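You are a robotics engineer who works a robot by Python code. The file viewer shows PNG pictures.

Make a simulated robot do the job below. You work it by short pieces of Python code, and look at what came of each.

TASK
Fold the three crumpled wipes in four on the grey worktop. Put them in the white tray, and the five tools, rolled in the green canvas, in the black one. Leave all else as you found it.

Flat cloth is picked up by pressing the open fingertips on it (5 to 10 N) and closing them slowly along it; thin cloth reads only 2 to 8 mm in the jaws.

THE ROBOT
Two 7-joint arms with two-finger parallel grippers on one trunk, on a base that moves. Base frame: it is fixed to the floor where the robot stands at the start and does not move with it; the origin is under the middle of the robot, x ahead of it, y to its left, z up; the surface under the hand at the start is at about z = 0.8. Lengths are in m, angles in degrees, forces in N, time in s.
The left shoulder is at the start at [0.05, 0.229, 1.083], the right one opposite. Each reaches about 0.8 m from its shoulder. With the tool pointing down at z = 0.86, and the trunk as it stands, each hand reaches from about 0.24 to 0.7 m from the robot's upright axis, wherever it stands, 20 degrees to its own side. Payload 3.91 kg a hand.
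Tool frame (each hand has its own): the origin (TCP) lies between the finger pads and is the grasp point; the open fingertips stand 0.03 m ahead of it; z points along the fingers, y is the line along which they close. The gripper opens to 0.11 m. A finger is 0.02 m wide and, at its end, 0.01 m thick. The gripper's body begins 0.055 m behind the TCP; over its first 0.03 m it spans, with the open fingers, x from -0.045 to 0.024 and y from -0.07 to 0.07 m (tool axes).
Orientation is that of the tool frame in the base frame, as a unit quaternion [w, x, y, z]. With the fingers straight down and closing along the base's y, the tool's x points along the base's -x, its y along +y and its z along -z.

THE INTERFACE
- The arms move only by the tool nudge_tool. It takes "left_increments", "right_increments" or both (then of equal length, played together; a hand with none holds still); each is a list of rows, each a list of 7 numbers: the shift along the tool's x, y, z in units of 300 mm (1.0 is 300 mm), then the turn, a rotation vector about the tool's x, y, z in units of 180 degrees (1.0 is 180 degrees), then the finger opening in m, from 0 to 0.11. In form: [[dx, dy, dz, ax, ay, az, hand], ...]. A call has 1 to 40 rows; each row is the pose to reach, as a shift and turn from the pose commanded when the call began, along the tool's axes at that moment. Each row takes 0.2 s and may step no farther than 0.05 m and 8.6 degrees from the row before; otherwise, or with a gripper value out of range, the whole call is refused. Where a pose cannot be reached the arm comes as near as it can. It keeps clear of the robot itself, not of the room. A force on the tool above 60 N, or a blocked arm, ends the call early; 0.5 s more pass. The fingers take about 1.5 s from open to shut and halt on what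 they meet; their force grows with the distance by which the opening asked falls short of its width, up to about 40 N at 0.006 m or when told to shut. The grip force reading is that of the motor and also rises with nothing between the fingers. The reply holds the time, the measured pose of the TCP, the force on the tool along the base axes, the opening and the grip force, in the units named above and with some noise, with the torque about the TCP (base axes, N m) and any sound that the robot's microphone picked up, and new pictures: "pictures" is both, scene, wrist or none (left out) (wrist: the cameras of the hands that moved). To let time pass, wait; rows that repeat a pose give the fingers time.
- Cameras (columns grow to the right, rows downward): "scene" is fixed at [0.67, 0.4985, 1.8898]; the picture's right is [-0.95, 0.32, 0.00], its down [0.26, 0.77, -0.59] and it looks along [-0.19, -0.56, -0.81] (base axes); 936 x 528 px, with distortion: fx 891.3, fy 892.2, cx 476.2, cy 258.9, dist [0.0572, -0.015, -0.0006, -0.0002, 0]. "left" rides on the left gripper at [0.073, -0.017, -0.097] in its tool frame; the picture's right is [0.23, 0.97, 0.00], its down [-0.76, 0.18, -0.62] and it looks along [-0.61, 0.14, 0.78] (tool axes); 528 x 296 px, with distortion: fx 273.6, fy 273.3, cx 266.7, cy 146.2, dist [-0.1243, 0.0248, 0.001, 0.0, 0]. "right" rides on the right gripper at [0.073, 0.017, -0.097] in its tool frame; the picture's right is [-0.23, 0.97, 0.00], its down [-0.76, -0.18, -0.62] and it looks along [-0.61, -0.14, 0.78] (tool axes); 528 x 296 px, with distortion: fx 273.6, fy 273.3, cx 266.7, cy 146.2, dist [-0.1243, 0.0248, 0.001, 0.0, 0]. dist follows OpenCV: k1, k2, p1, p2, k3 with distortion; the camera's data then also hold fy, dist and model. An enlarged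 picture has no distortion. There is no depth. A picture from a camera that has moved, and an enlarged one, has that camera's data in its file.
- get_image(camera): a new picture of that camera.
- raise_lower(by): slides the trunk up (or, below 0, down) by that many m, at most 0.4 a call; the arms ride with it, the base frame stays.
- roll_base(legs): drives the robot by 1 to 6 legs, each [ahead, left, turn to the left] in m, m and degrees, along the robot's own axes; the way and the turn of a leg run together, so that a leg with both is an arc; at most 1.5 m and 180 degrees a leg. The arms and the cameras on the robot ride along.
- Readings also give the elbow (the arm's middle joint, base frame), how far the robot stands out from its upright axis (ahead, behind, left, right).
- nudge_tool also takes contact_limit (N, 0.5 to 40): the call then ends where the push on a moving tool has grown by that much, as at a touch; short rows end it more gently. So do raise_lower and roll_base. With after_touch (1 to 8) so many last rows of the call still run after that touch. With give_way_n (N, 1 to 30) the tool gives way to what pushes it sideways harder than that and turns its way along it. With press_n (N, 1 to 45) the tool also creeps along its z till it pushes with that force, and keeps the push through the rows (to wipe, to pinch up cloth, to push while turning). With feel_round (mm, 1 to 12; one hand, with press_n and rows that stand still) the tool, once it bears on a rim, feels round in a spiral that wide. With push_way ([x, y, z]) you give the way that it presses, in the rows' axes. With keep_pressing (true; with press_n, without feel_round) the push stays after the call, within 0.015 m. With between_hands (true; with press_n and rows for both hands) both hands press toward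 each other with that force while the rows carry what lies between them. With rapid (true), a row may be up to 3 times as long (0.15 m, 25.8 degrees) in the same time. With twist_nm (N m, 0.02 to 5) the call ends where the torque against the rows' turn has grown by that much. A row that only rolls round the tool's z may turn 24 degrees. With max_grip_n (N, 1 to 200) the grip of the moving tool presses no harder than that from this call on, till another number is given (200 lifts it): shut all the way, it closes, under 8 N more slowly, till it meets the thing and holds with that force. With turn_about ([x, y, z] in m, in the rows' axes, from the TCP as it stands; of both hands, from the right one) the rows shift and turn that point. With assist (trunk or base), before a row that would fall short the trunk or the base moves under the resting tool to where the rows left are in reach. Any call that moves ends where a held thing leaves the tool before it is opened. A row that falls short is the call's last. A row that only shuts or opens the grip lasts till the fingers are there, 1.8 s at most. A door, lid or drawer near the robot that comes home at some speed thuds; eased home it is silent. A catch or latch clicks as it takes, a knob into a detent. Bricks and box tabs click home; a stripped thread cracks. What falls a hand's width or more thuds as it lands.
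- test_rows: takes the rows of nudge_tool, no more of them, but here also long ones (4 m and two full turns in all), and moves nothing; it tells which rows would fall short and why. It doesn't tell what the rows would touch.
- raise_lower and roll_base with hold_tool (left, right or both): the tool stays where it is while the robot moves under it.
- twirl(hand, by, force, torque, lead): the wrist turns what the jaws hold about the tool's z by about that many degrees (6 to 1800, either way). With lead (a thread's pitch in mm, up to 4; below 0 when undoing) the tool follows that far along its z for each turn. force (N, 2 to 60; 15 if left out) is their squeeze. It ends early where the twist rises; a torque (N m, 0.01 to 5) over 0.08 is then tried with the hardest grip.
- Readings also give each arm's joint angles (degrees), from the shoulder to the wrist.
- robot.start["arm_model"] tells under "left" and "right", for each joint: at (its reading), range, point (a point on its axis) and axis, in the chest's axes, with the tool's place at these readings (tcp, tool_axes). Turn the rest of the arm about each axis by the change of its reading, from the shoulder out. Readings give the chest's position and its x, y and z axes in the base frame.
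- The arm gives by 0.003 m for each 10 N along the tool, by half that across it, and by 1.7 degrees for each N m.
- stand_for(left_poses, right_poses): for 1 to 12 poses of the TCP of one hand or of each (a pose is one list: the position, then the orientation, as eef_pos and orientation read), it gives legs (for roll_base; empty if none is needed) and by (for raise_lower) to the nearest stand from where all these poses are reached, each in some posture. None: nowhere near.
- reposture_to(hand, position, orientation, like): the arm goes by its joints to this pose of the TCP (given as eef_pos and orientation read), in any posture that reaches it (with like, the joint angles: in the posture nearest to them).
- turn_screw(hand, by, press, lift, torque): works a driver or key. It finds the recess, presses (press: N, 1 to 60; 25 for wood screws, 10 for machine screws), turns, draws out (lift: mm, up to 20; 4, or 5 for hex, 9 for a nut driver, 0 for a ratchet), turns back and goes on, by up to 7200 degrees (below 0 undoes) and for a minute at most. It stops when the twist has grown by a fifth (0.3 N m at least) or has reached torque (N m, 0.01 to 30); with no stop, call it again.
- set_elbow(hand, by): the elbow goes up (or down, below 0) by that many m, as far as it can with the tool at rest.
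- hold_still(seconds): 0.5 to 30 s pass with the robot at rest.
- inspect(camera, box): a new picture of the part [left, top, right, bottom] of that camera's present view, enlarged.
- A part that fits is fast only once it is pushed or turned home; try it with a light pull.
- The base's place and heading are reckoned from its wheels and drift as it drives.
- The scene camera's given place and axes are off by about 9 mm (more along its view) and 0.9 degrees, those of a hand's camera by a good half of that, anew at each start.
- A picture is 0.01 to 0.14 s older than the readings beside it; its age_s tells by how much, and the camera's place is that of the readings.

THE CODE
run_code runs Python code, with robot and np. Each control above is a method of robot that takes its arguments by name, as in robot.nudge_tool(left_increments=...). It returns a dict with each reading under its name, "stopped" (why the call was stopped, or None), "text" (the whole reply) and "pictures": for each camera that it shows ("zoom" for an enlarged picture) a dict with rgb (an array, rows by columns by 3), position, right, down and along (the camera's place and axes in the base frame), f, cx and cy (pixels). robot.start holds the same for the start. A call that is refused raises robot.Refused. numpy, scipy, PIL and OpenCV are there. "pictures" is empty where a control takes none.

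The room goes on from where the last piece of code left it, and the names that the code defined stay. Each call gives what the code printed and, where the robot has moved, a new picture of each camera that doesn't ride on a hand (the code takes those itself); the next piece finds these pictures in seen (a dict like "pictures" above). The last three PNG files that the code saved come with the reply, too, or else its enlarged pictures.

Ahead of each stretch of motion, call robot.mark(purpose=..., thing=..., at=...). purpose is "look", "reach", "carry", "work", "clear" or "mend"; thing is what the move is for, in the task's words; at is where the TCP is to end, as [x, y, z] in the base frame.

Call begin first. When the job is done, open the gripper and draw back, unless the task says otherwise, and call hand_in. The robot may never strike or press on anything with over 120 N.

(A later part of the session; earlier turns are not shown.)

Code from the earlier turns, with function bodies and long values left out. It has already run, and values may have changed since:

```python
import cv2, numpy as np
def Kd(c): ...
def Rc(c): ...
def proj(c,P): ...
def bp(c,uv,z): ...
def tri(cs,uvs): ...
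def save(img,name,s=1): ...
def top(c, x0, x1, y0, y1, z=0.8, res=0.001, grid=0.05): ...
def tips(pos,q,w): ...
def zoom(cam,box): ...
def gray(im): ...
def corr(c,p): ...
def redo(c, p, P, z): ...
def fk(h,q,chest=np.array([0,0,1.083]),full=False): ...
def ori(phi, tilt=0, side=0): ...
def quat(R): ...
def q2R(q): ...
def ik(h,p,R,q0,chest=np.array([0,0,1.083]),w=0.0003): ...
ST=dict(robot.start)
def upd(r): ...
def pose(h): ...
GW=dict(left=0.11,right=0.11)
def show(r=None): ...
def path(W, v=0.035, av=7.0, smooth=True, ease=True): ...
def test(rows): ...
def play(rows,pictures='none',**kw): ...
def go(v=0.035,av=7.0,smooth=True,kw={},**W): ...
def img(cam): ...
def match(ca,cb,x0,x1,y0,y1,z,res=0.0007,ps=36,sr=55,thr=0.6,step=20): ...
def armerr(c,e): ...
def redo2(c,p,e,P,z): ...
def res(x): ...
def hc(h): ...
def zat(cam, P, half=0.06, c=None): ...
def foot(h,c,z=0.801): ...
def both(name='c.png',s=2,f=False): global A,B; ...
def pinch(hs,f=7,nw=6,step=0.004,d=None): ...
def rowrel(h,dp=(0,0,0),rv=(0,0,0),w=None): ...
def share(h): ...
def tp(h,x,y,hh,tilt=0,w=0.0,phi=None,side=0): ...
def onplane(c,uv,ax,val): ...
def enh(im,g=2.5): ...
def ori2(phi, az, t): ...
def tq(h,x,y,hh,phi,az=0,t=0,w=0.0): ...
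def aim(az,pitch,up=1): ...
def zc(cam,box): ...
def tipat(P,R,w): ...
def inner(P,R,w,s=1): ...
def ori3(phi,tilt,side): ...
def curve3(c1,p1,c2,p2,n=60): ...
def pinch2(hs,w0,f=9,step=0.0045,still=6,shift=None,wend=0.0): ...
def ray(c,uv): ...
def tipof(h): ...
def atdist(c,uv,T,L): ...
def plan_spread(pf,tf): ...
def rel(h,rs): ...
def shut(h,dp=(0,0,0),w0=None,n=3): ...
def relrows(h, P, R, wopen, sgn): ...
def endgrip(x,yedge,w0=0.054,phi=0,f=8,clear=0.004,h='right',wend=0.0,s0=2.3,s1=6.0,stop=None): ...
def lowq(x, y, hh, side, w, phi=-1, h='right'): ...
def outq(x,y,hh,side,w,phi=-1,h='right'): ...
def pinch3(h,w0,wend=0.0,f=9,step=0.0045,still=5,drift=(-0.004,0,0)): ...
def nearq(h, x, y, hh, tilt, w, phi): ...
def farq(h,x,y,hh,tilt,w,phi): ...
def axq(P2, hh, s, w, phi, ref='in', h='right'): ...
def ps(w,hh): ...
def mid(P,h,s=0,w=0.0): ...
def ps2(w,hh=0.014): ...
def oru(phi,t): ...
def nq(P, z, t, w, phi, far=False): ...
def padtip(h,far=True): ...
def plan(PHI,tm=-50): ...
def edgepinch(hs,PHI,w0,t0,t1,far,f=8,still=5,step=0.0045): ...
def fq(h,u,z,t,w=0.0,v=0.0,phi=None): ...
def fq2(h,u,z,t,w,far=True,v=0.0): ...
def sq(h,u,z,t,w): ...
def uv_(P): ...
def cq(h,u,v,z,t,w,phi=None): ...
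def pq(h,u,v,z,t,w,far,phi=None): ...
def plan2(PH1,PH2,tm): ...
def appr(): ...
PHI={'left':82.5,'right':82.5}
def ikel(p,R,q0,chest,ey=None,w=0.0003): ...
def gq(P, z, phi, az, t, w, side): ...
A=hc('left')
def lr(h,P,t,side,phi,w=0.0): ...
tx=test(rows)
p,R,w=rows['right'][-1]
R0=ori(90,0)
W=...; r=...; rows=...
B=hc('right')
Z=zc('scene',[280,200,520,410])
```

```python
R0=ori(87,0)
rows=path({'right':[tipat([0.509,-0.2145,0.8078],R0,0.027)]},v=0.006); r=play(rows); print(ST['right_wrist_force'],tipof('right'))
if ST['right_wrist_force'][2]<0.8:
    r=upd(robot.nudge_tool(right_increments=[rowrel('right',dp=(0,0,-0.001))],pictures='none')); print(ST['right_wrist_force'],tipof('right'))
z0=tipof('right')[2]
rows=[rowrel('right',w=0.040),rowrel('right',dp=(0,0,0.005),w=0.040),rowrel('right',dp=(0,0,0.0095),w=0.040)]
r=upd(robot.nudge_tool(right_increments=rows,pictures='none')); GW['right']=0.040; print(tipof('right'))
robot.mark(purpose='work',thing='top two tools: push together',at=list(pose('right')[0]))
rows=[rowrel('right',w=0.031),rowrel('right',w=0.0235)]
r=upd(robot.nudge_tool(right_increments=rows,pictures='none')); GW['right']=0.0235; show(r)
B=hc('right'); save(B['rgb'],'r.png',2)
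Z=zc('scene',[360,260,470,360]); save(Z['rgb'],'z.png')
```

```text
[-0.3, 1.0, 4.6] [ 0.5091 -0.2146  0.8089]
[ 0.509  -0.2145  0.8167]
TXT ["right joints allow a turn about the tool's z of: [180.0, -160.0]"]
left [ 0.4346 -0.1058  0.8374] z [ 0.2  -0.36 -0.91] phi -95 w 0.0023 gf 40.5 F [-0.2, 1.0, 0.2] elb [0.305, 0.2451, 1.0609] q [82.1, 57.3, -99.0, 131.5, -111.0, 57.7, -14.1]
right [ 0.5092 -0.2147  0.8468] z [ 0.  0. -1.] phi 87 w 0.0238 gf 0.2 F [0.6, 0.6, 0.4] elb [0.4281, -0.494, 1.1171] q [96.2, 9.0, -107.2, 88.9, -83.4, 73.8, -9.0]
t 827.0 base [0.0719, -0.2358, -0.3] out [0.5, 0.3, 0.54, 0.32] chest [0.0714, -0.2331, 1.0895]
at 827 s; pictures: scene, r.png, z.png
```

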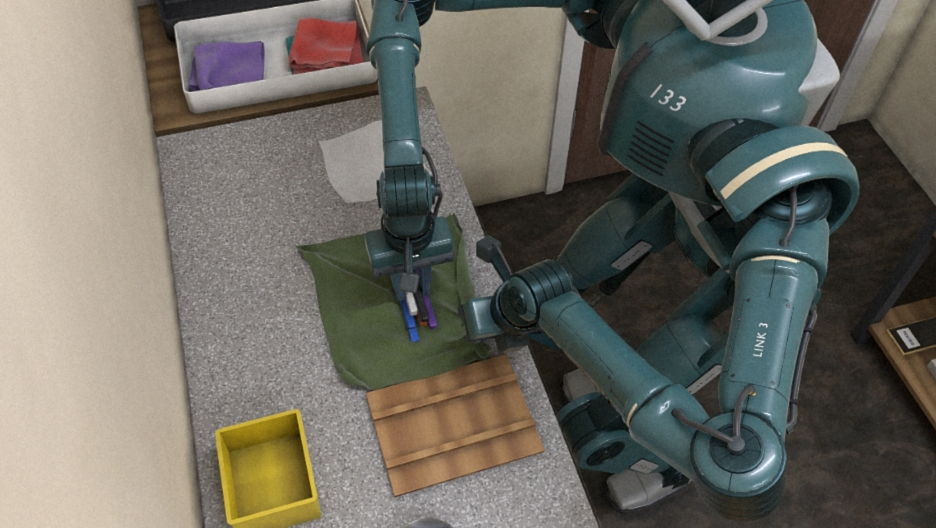

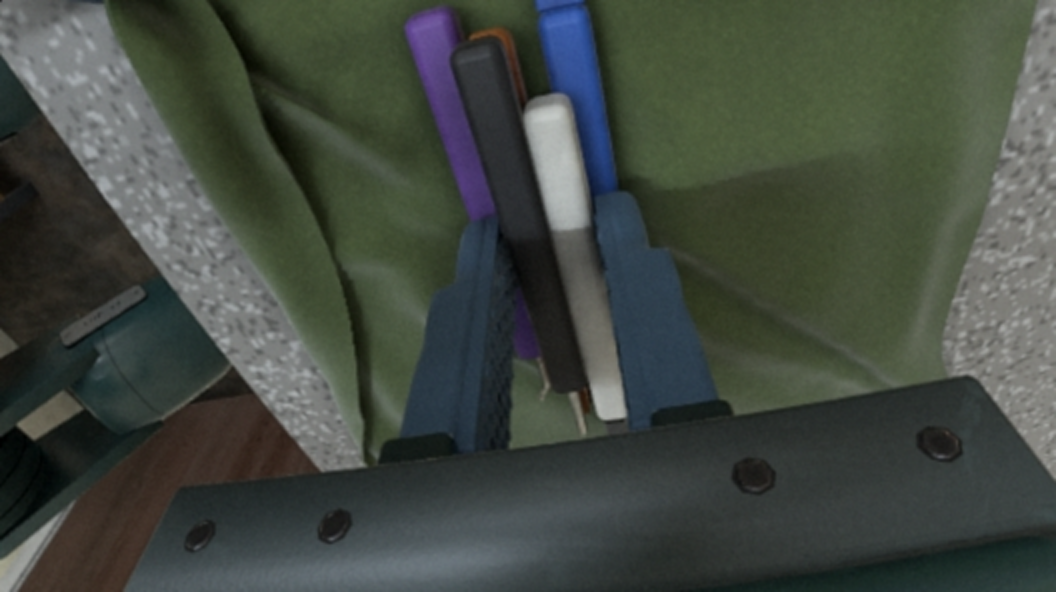

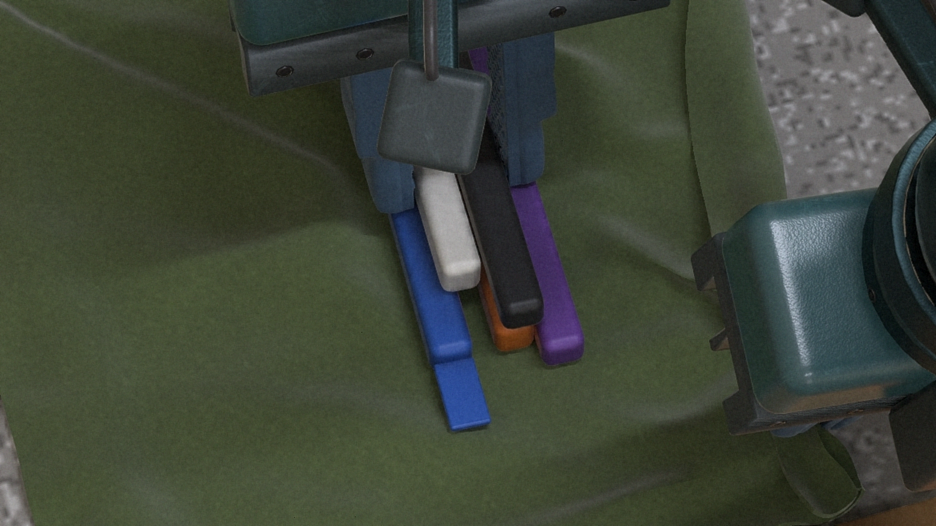

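```python
robot.mark(purpose='reach',thing='green canvas near-right corner',at=[0.428,-0.325,0.865])
p,R=pose('right')
r=play({'right':[(p,R,0.029)]})
W={'right':[lr('right',[0.509,-0.2147,0.845],0,0,87,0.029),lr('right',[0.47,-0.275,0.856],1,0,88,0.04),lr('right',[0.427,-0.324,0.834],2,0,88,0.046)]}
rows=path(W,v=0.025); print(test(rows)); r=play(rows); show(r)
B=hc('right'); save(foot('right',B,0.803),'r.png',2)
save(top(B,0.37,0.50,-0.38,-0.25,z=0.803,res=0.0002,grid=0.02),'t2.png')
Z=zc('scene',[280,200,520,410]); save(top(Z,0.38,0.68,-0.40,-0.06,z=0.811,res=0.0004,grid=0.02),'t.png')
```

```text
every row is in reach
TXT ["right joints allow a turn about the tool's z of: [170.0, -170.0]"]
left [ 0.4346 -0.1057  0.8372] z [ 0.2  -0.36 -0.91] phi -95 w 0.0023 gf 40.2 F [-0.5, 1.0, 0.2] elb [0.3051, 0.2449, 1.0619] q [81.8, 57.3, -99.2, 131.4, -111.4, 57.5, -14.0]
right [ 0.4261 -0.3244  0.8635] z [ 0.03  0.   -1.  ] phi 88 w 0.0458 gf 0.1 F [0.0, 0.7, 0.6] elb [0.3891, -0.6099, 1.1419] q [102.2, 31.6, -110.5, 121.8, -90.4, 72.5, 0.1]
t 829.9 base [0.0719, -0.2358, -0.3] out [0.41, 0.3, 0.54, 0.44] chest [0.0715, -0.2331, 1.0914]
at 830 s; pictures: scene, r.png, t2.png, t.png
```

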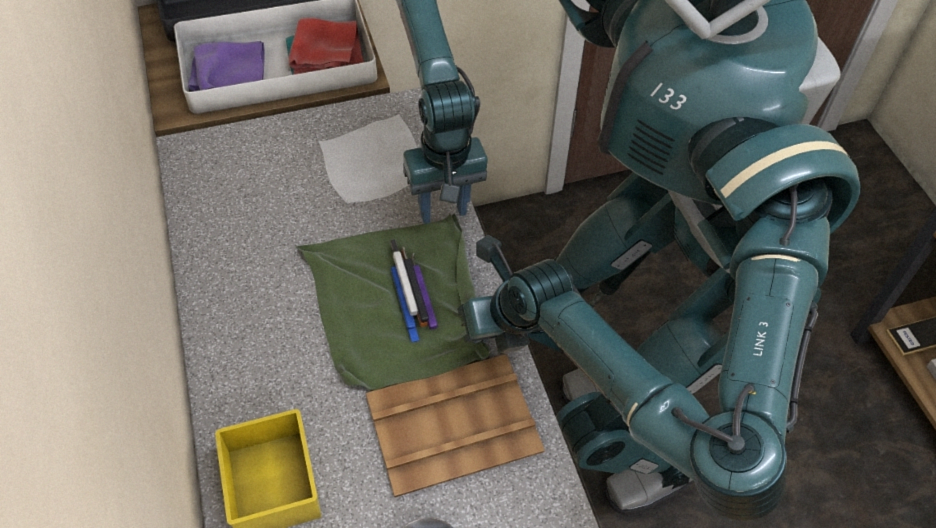

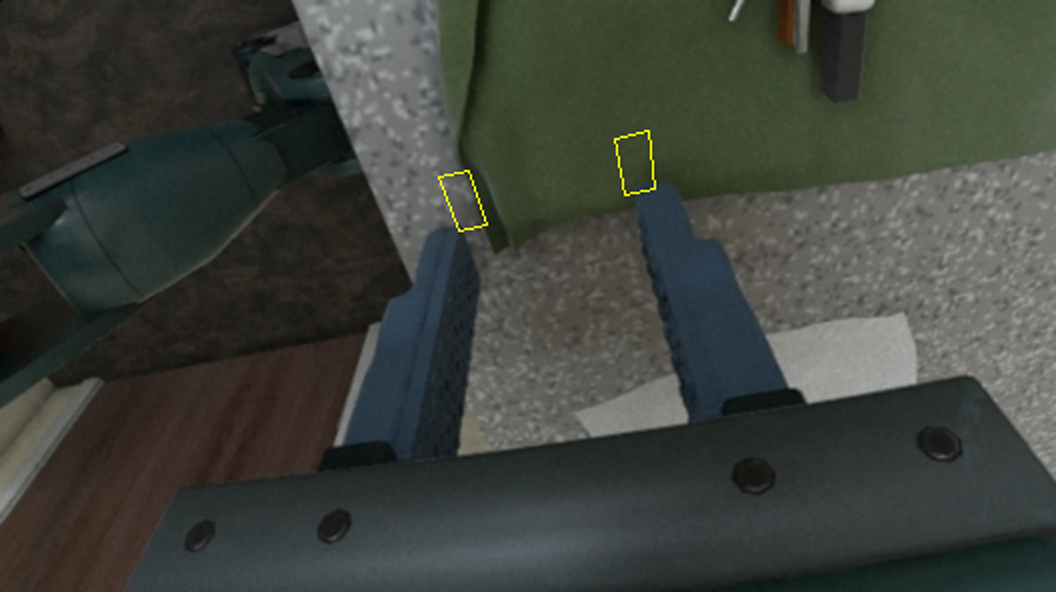

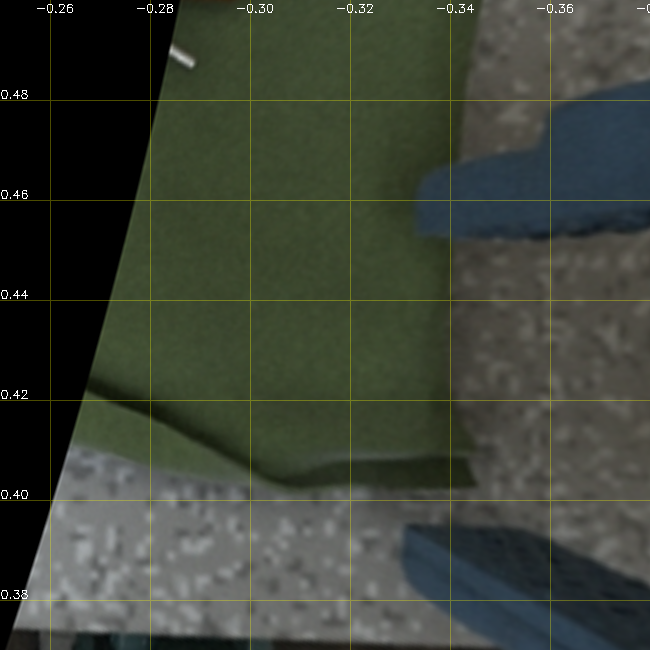

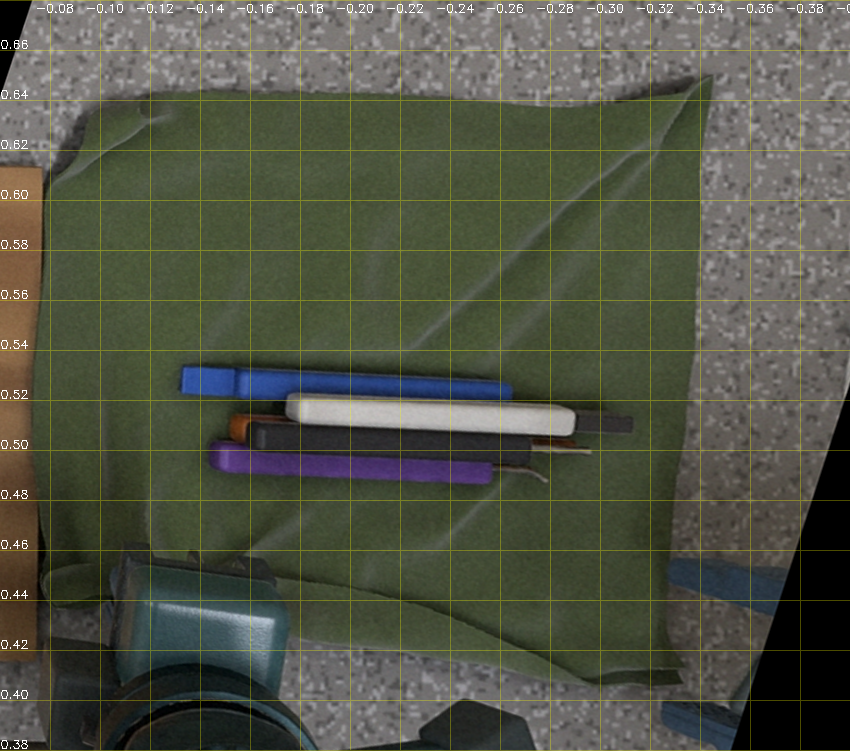

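```python
PHI['right']=88
W={'right':[nq([0.3995,-0.326,0],0.8085,2,0.044,88,False)]}
rows=path(W,v=0.016); r=play(rows); print(tipof('right'),ST['right_wrist_force'])
r=edgepinch(['right'],PHI,0.044,2,5.5,True,still=4)
print(tipof('left'),tipof('right'))
both('c.png',2)
Z=zc('scene',[280,200,520,410]); save(Z['rgb'],'z.png')
```

```text
[ 0.4214 -0.3269  0.8097] [0.2, 0.7, 0.4]
every row is in reach
TXT ["right joints allow a turn about the tool's z of: [170.0, -170.0]"]
left [ 0.4341 -0.1057  0.8376] z [ 0.2  -0.36 -0.91] phi -95 w 0.0023 gf 39.4 F [-0.7, 0.8, 0.4] elb [0.3051, 0.2449, 1.0619] q [81.9, 57.3, -99.2, 131.4, -111.3, 57.5, -14.0]
right [ 0.4387 -0.3267  0.834 ] z [ 0.09 -0.01 -1.  ] phi 88 w 0.0032 gf 39.7 F [-3.7, 0.8, 8.3] elb [0.3939, -0.6051, 1.127] q [99.0, 30.4, -113.3, 120.2, -98.2, 70.7, 2.2]
t 834.1 base [0.0719, -0.2358, -0.3] out [0.42, 0.3, 0.54, 0.44] chest [0.0706, -0.2332, 1.0914]
[ 0.4402 -0.1165  0.8103] [ 0.4414 -0.3271  0.8041]
at 834 s; pictures: scene, c.png, z.png
```

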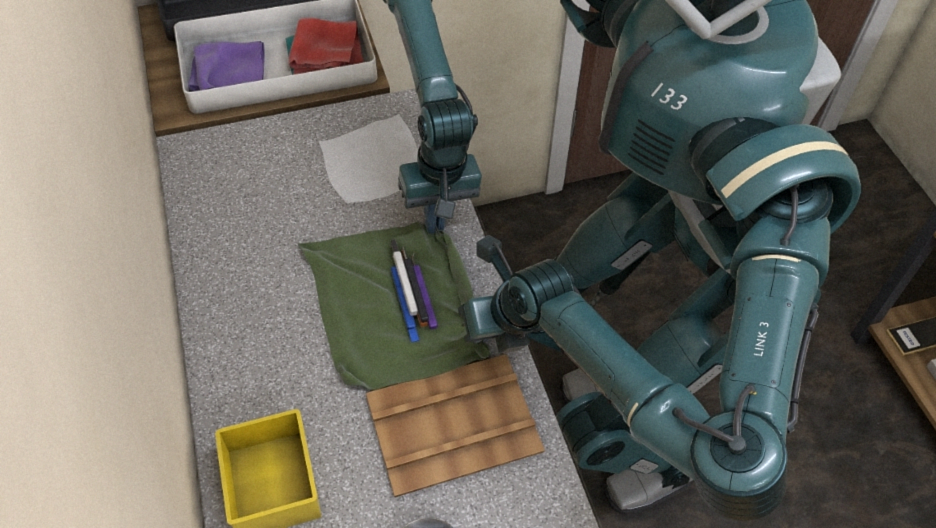

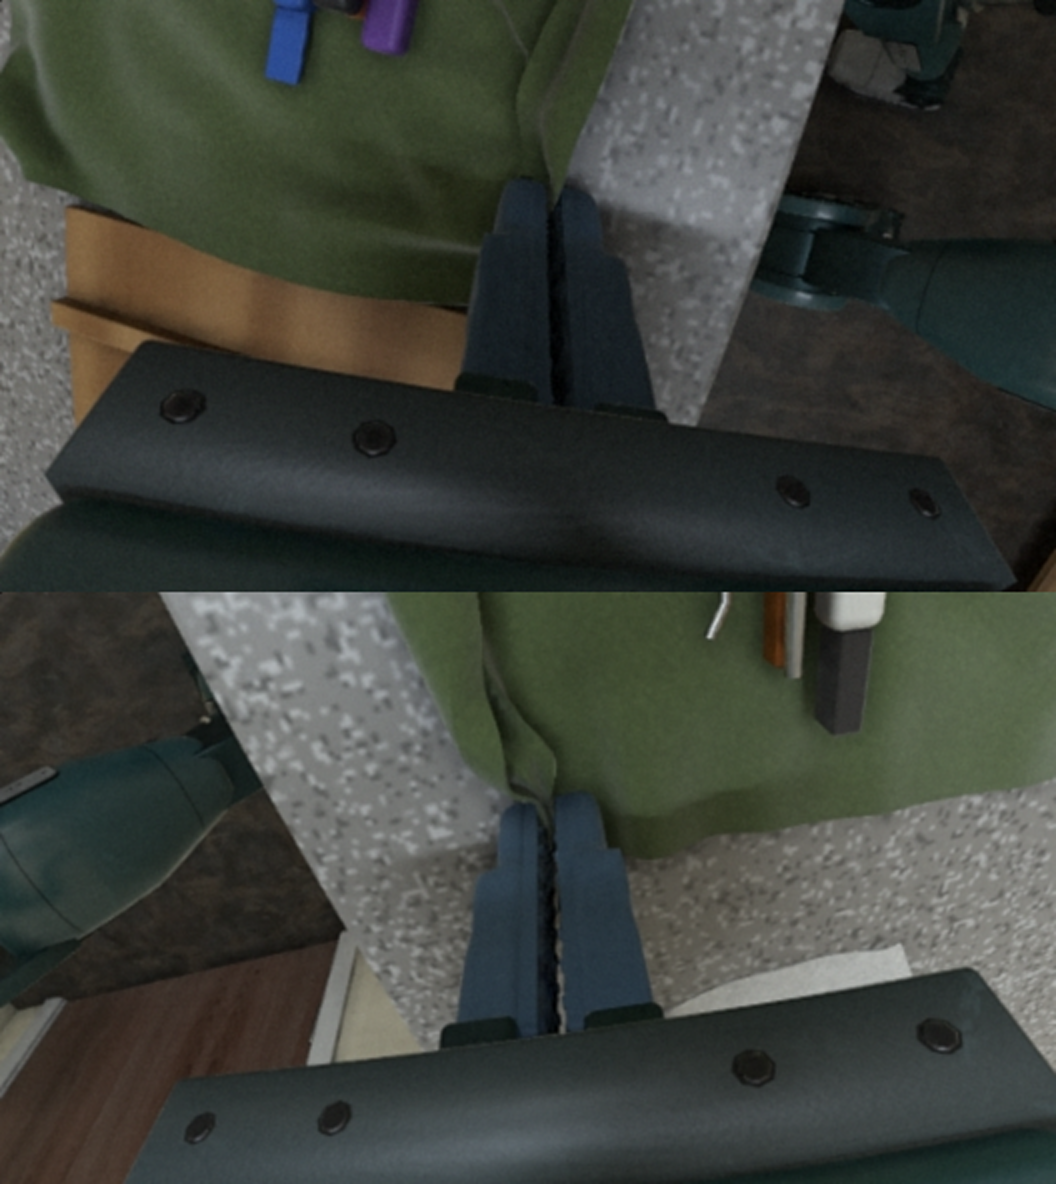

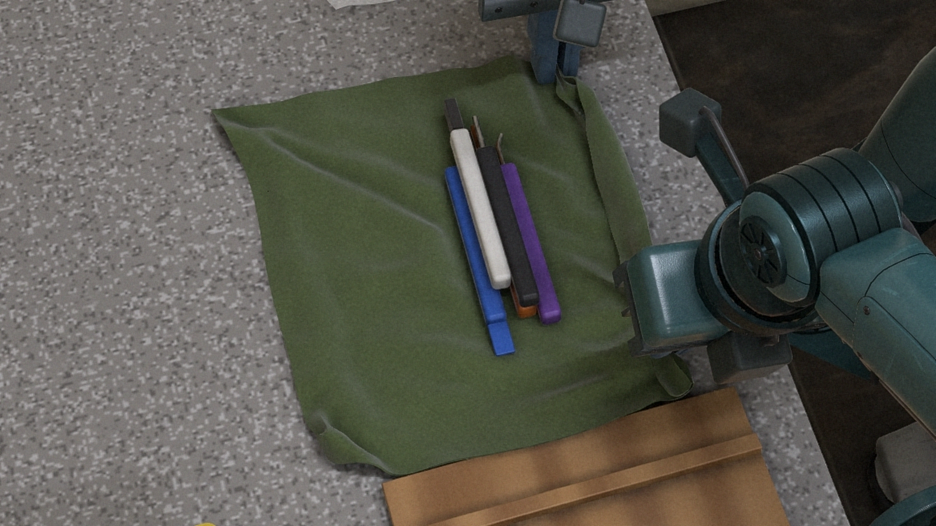

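```python
robot.mark(purpose='work',thing='green canvas: roll near flap over the tools',at=[0.55,-0.22,0.85])
W={'left':[lr('left',[0.452,-0.117,0.838],4,-16,-94),lr('left',[0.49,-0.117,0.856],-10,-13,-93),lr('left',[0.525,-0.117,0.847],-26,-12,-93),lr('left',[0.541,-0.117,0.826],-36,-12,-93)],
   'right':[lr('right',[0.45,-0.326,0.831],0,6,88),lr('right',[0.48,-0.325,0.848],-10,11,88),lr('right',[0.512,-0.325,0.845],-26,12,88),lr('right',[0.528,-0.325,0.83],-36,12,88)]}
rows=path(W,v=0.012,av=5); tx=test(rows); print(tx,len(rows['left']))
if 'every' in tx:
    r=play(rows); show(r)
    both('c.png',2)
    Z=zc('scene',[280,200,520,410]); save(Z['rgb'],'z.png')
```

```text
every row is in reach 15
TXT ["left joints allow a turn about the tool's z of: [110.0, -250.0]", "right joints allow a turn about the tool's z of: [240.0, -120.0]"]
left [ 0.5587 -0.1124  0.8491] z [-0.59 -0.17 -0.79] phi -93 w 0.0023 gf 40.4 F [0.1, 0.8, 0.4] elb [0.4191, 0.0769, 1.0501] q [82.4, 19.1, -94.3, 54.4, -62.3, 103.9, -60.0]
right [ 0.5463 -0.3303  0.8515] z [-0.58  0.17 -0.79] phi 88 w 0.0029 gf 40.3 F [0.0, 0.9, 0.6] elb [0.4211, -0.537, 1.0671] q [86.2, 17.2, -101.6, 57.7, -55.5, 98.8, -52.7]
t 837.5 base [0.0719, -0.2358, -0.3] out [0.66, 0.3, 0.38, 0.37] chest [0.0711, -0.2331, 1.0912]
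at 838 s; pictures: scene, c.png, z.png
```

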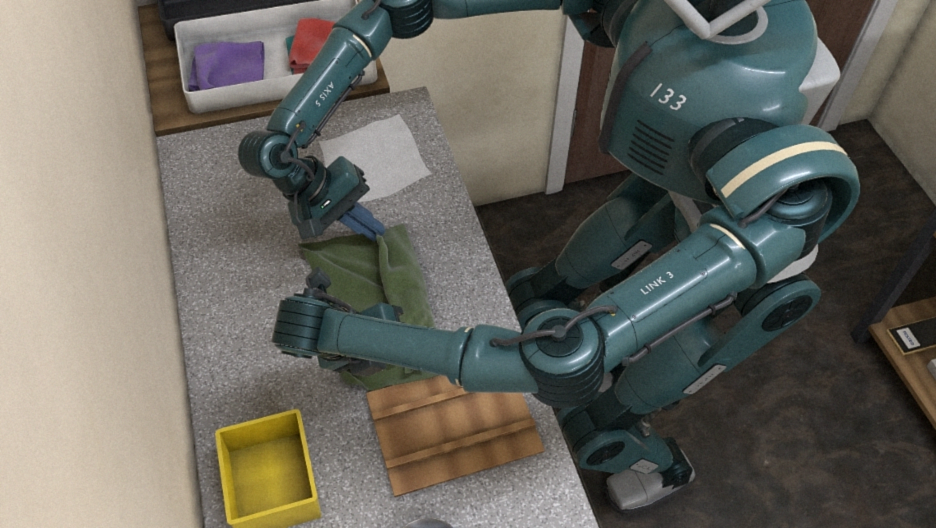

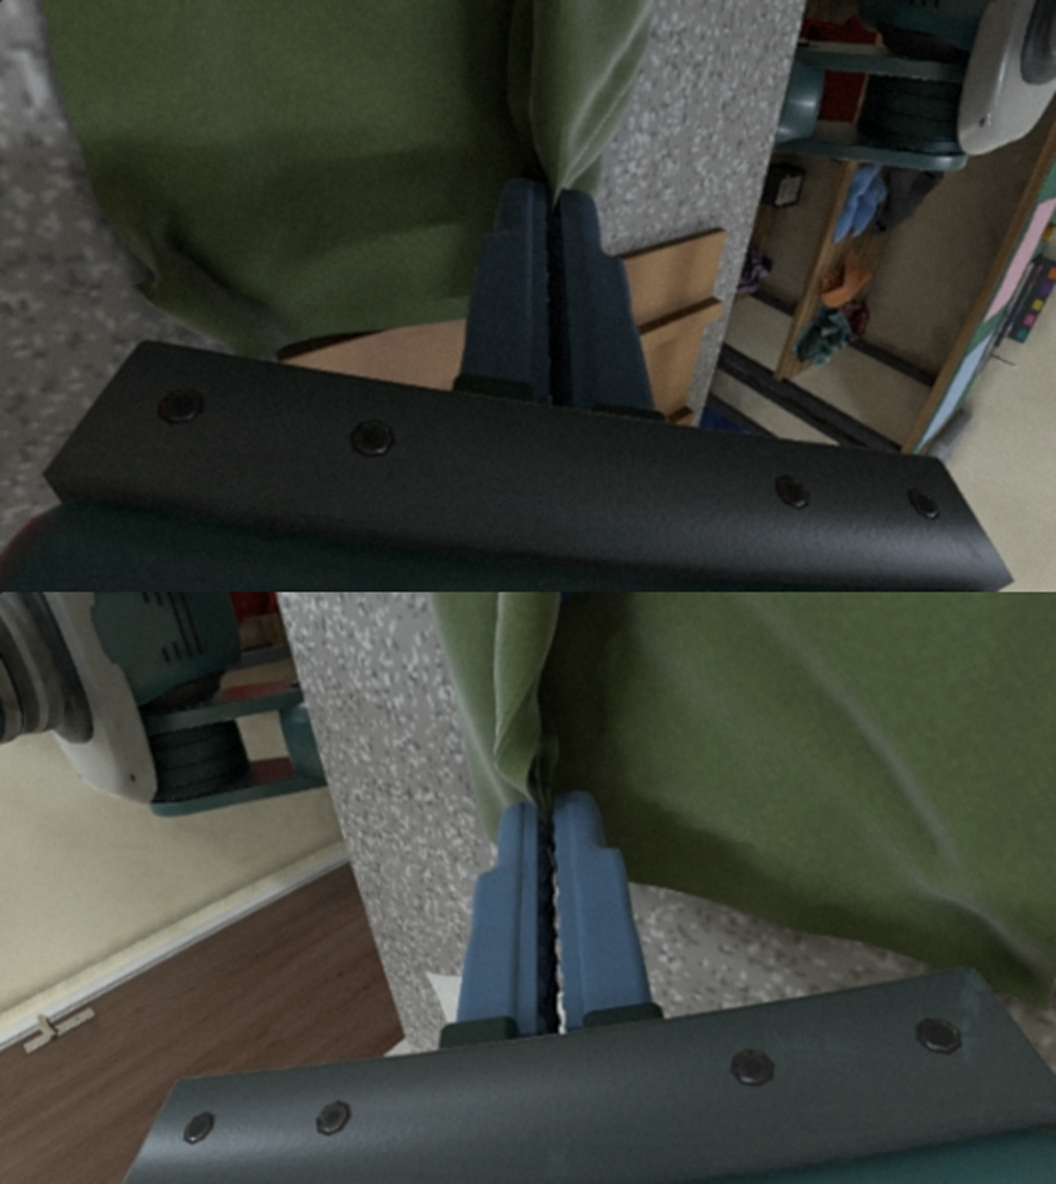

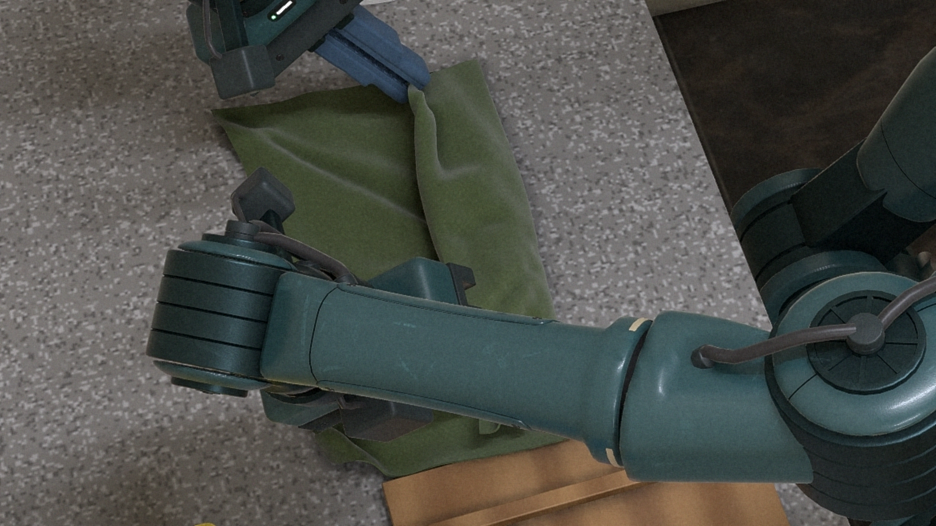

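```python
W={'left':[lr('left',[0.546,-0.117,0.817],-39,-12,-93)],'right':[lr('right',[0.536,-0.325,0.822],-39,12,88)]}
rows=path(W,v=0.008,av=5)
for h in rows:
    p,R,w=rows[h][-1]; rows[h]+=[(p,R,0.018)]
r=play(rows); show(r)
robot.mark(purpose='reach',thing='green canvas far edge',at=[0.625,-0.227,0.865])
W={'left':[lr('left',[0.575,-0.112,0.842],-34,-11,-93,0.02),lr('left',[0.605,-0.122,0.85],-16,-9,-92,0.034),lr('left',[0.624,-0.132,0.836],-2,-7,-91,0.042)],
   'right':[lr('right',[0.565,-0.33,0.847],-34,11,88,0.02),lr('right',[0.60,-0.326,0.854],-16,9,89,0.034),lr('right',[0.624,-0.322,0.84],-2,7,89,0.042)]}
rows=path(W,v=0.02); print(test(rows)); r=play(rows); show(r)
both('c.png',2,True)
Z=zc('scene',[280,200,520,410]); save(Z['rgb'],'z.png')
save(np.hstack([top(A,0.44,0.70,-0.22,-0.05,z=0.803,res=0.0004,grid=0.02),top(B,0.44,0.70,-0.39,-0.22,z=0.803,res=0.0004,grid=0.02)]),'t.png')
```

```text
TXT ["left joints allow a turn about the tool's z of: [110.0, -250.0]", "right joints allow a turn about the tool's z of: [240.0, -120.0]"]
left [ 0.5642 -0.1125  0.8399] z [-0.63 -0.16 -0.76] phi -92 w 0.0183 gf 0.1 F [-0.6, 0.6, 0.5] elb [0.423, 0.0572, 1.0421] q [81.1, 15.3, -94.7, 46.3, -62.0, 107.1, -63.7]
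right [ 0.5559 -0.3301  0.8451] z [-0.63  0.16 -0.76] phi 89 w 0.018 gf 0.0 F [-0.1, 0.9, 0.6] elb [0.4251, -0.5121, 1.0572] q [84.4, 12.6, -101.9, 47.9, -54.9, 103.7, -57.2]
t 843.2 base [0.0719, -0.2358, -0.3] out [0.67, 0.3, 0.35, 0.34] chest [0.0711, -0.2331, 1.0912]
every row is in reach
TXT ["left joints allow a turn about the tool's z of: [120.0, -220.0]", "right joints allow a turn about the tool's z of: [230.0, -130.0]"]
left [ 0.6258 -0.1286  0.8655] z [-0.04 -0.13 -0.99] phi -91 w 0.042 gf 0.1 F [-0.6, 0.6, 0.1] elb [0.4151, 0.098, 1.0939] q [91.4, 23.2, -99.5, 70.2, -79.0, 78.4, -45.7]
right [ 0.6253 -0.3264  0.8696] z [-0.03  0.13 -0.99] phi 89 w 0.0418 gf 0.0 F [0.2, 0.7, 0.5] elb [0.4171, -0.553, 1.1149] q [95.9, 20.1, -106.7, 69.3, -72.8, 74.4, -43.7]
t 845.4 base [0.0719, -0.2358, -0.3] out [0.62, 0.3, 0.4, 0.39] chest [0.0713, -0.2331, 1.0902]
at 845 s; pictures: scene, c.png, z.png, t.png
```

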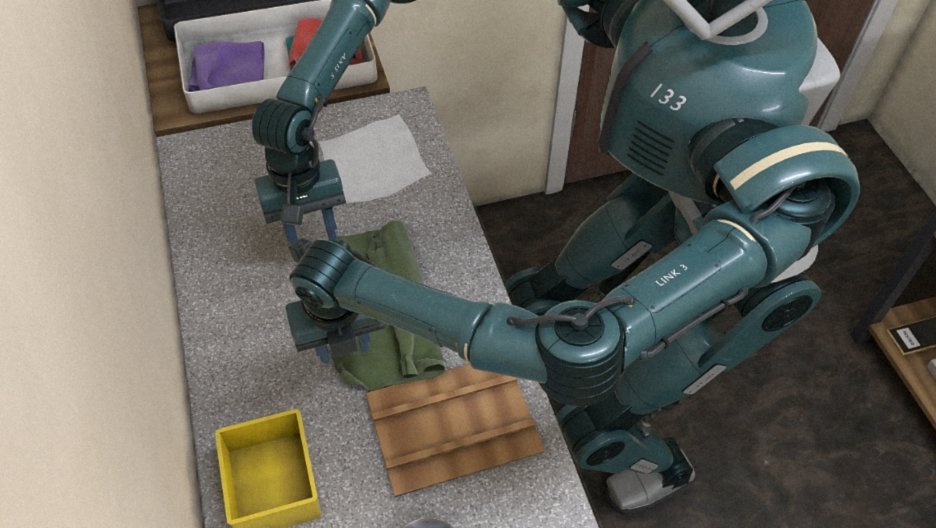

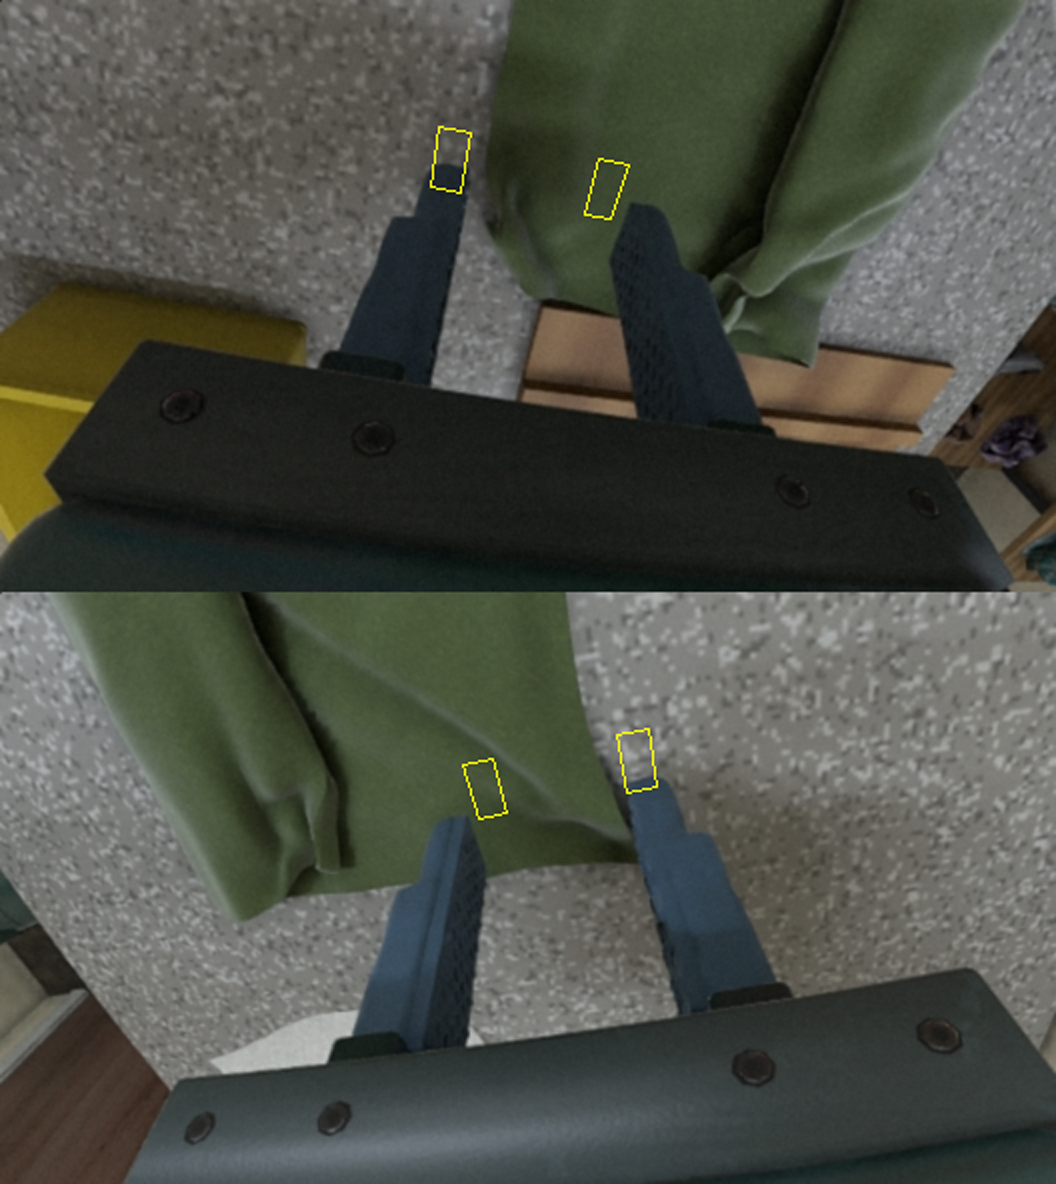

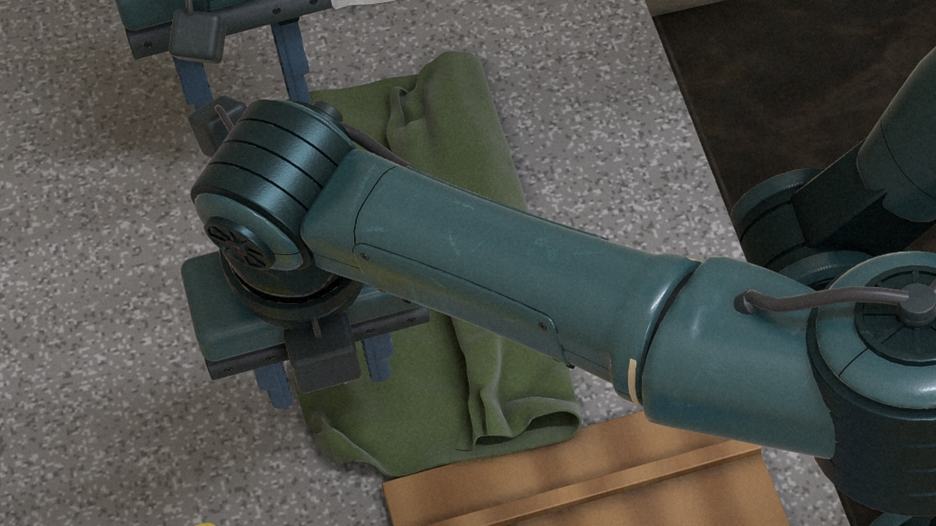

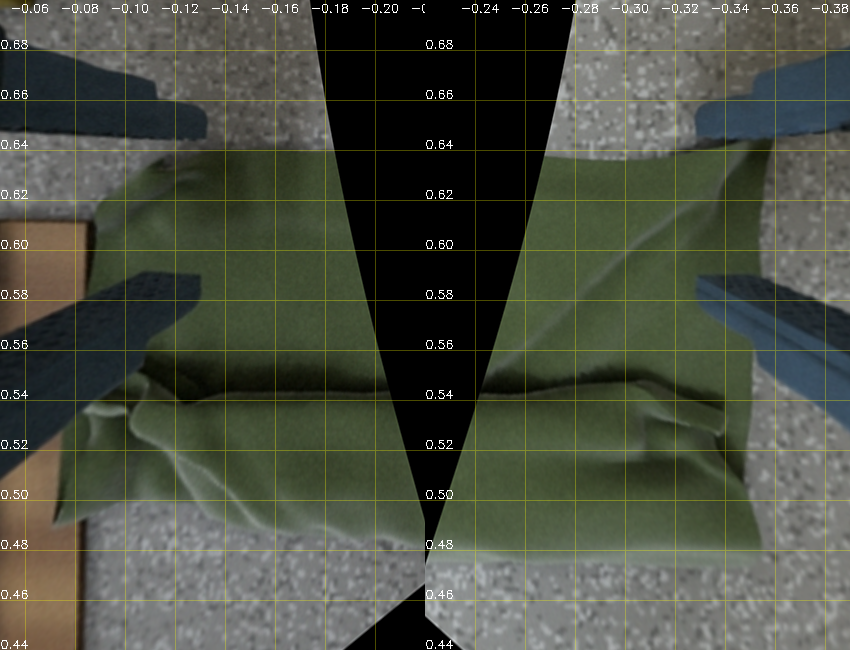

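```python
SD={'left':-7.5,'right':7.5}; PH={'left':-90,'right':90}
def nq2(h,P,t,w,far):
    R=ori(PH[h],t,SD[h]); e=R[:,1]*np.sign(R[0,1]); s=-1 if far else 1
    return tipat(np.array(P)+s*e*max(w,0.002)/2,R,w)
def pad2(h,far):
    R=pose(h)[1]; e=R[:,1]*np.sign(R[0,1]); return tipof(h)+(1 if far else -1)*e*ST[h+'_grip_width']/2
w0=0.043
W={'left':[nq2('left',[0.6435,-0.136,0.8045],-2,w0,True)],'right':[nq2('right',[0.642,-0.319,0.8105],-2,w0,True)]}
rows=path(W,v=0.016); r=play(rows); print(tipof('left'),ST['left_wrist_force'],tipof('right'),ST['right_wrist_force'])
rows={}; ws=list(np.arange(w0-0.0045,0.007,-0.0045))
for h in ('left','right'):
    P=pad2(h,False); p,R=pose(h); rs=[(p,R,w0)]*5
    for i,w in enumerate(ws): rs.append(nq2(h,P,-2-3.5*((i+1)/len(ws))**1.5,w,False))
    a=nq2(h,P,-5.5,0.003,False); rs+=[(a[0],a[1],0.0)]*2; rows[h]=rs
tx=test(rows); print(tx)
if 'every' in tx:
    r=play(rows,press_n=8,max_grip_n=35); show(r); print(tipof('left'),tipof('right'))
both('c.png',2)
Z=zc('scene',[280,200,520,410]); save(Z['rgb'],'z.png')
```

```text
[ 0.6228 -0.1354  0.8051] [-0.3, 1.0, 0.3] [ 0.6206 -0.3191  0.8105] [0.3, 0.7, 0.4]
every row is in reach
TXT ["left joints allow a turn about the tool's z of: [120.0, -220.0]", "right joints allow a turn about the tool's z of: [230.0, -130.0]"]
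left [ 0.606  -0.1332  0.8282] z [-0.1  -0.14 -0.99] phi -90 w 0.0026 gf 39.4 F [0.3, -0.2, 7.6] elb [0.4138, 0.099, 1.0741] q [87.4, 23.4, -100.1, 71.5, -79.2, 76.6, -43.9]
right [ 0.6051 -0.3215  0.8357] z [-0.09  0.13 -0.99] phi 90 w 0.0023 gf 40.2 F [3.5, 1.2, 8.3] elb [0.4171, -0.5541, 1.097] q [92.3, 20.4, -107.2, 71.1, -73.3, 73.0, -43.9]
t 849.9 base [0.0719, -0.2358, -0.3] out [0.6, 0.3, 0.4, 0.39] chest [0.0702, -0.2332, 1.0902]
[ 0.6031 -0.1373  0.7986] [ 0.6025 -0.3175  0.8061]
at 850 s; pictures: scene, c.png, z.png
```

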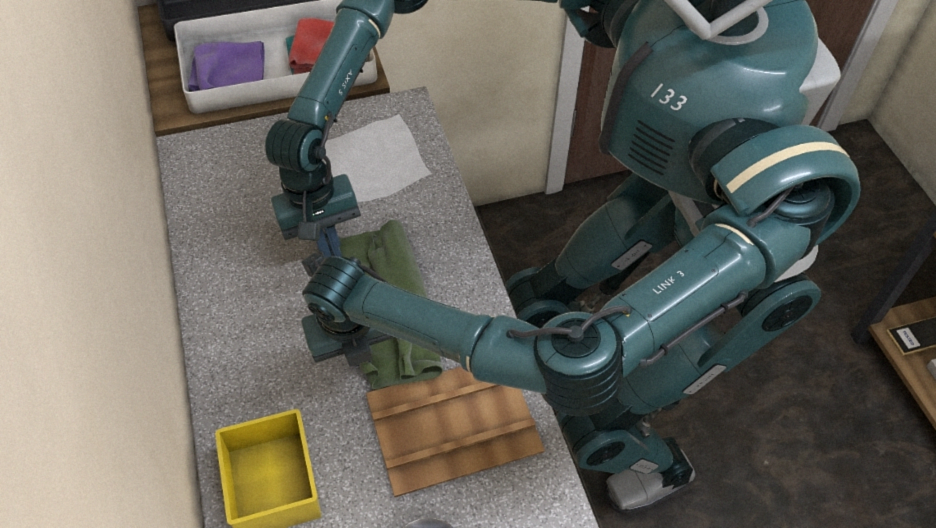

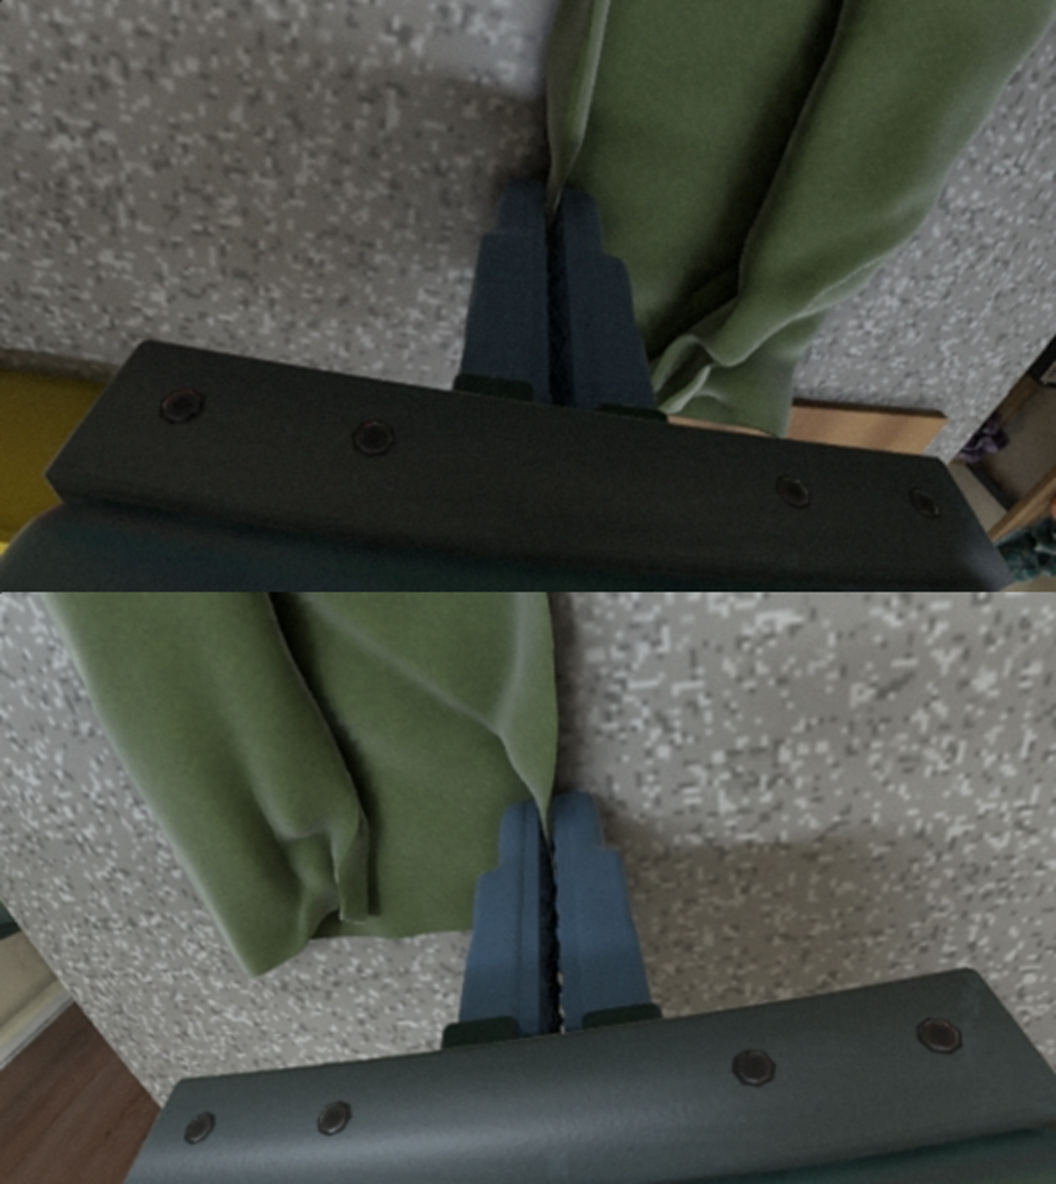

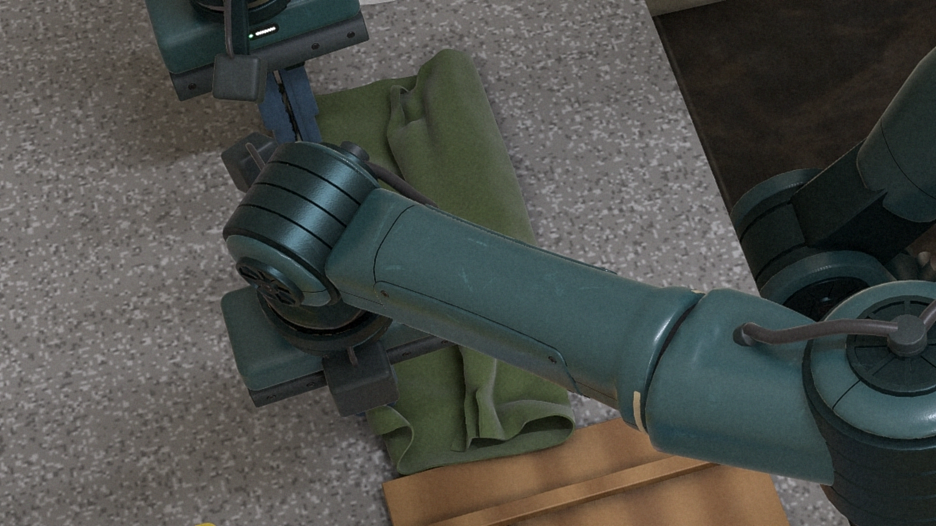

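```python
robot.mark(purpose='work',thing='green canvas: roll far flap over the tools',at=[0.46,-0.227,0.845])
W={'left':[lr('left',[0.59,-0.137,0.834],0,-8,-90),lr('left',[0.548,-0.137,0.864],10,-9,-90),lr('left',[0.505,-0.137,0.858],22,-9,-90),lr('left',[0.481,-0.137,0.836],31,-9,-90),lr('left',[0.476,-0.137,0.818],34,-9,-90)],
   'right':[lr('right',[0.589,-0.3175,0.841],0,8,90),lr('right',[0.545,-0.3175,0.873],10,9,90),lr('right',[0.499,-0.3175,0.866],22,9,90),lr('right',[0.473,-0.3175,0.843],31,9,90),lr('right',[0.467,-0.3175,0.824],34,9,90)]}
rows=path(W,v=0.013,av=5); tx=test(rows); print(tx,len(rows['left']))
if 'every' in tx:
    r=play(rows); show(r)
    both('c.png',2)
    Z=zc('scene',[320,200,520,410]); save(Z['rgb'],'z.png')
```

```text
every row is in reach 18
TXT ["left joints allow a turn about the tool's z of: [220.0, -200.0]", "right joints allow a turn about the tool's z of: [200.0, -230.0]"]
left [ 0.4585 -0.1321  0.8397] z [ 0.56 -0.13 -0.82] phi -90 w 0.0026 gf 40.2 F [-0.5, 0.9, 0.1] elb [0.3721, 0.1799, 1.0791] q [89.3, 40.2, -111.7, 135.2, -142.6, 74.7, 19.9]
right [ 0.4487 -0.3206  0.8453] z [ 0.55  0.12 -0.83] phi 90 w 0.0023 gf 40.6 F [0.7, 0.7, 0.0] elb [0.3882, -0.6168, 1.1209] q [98.8, 32.8, -119.4, 135.6, -139.3, 72.0, 28.9]
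t 853.9 base [0.0719, -0.2358, -0.3] out [0.42, 0.3, 0.48, 0.45] chest [0.0714, -0.2331, 1.0893]
at 854 s; pictures: scene, c.png, z.png
```

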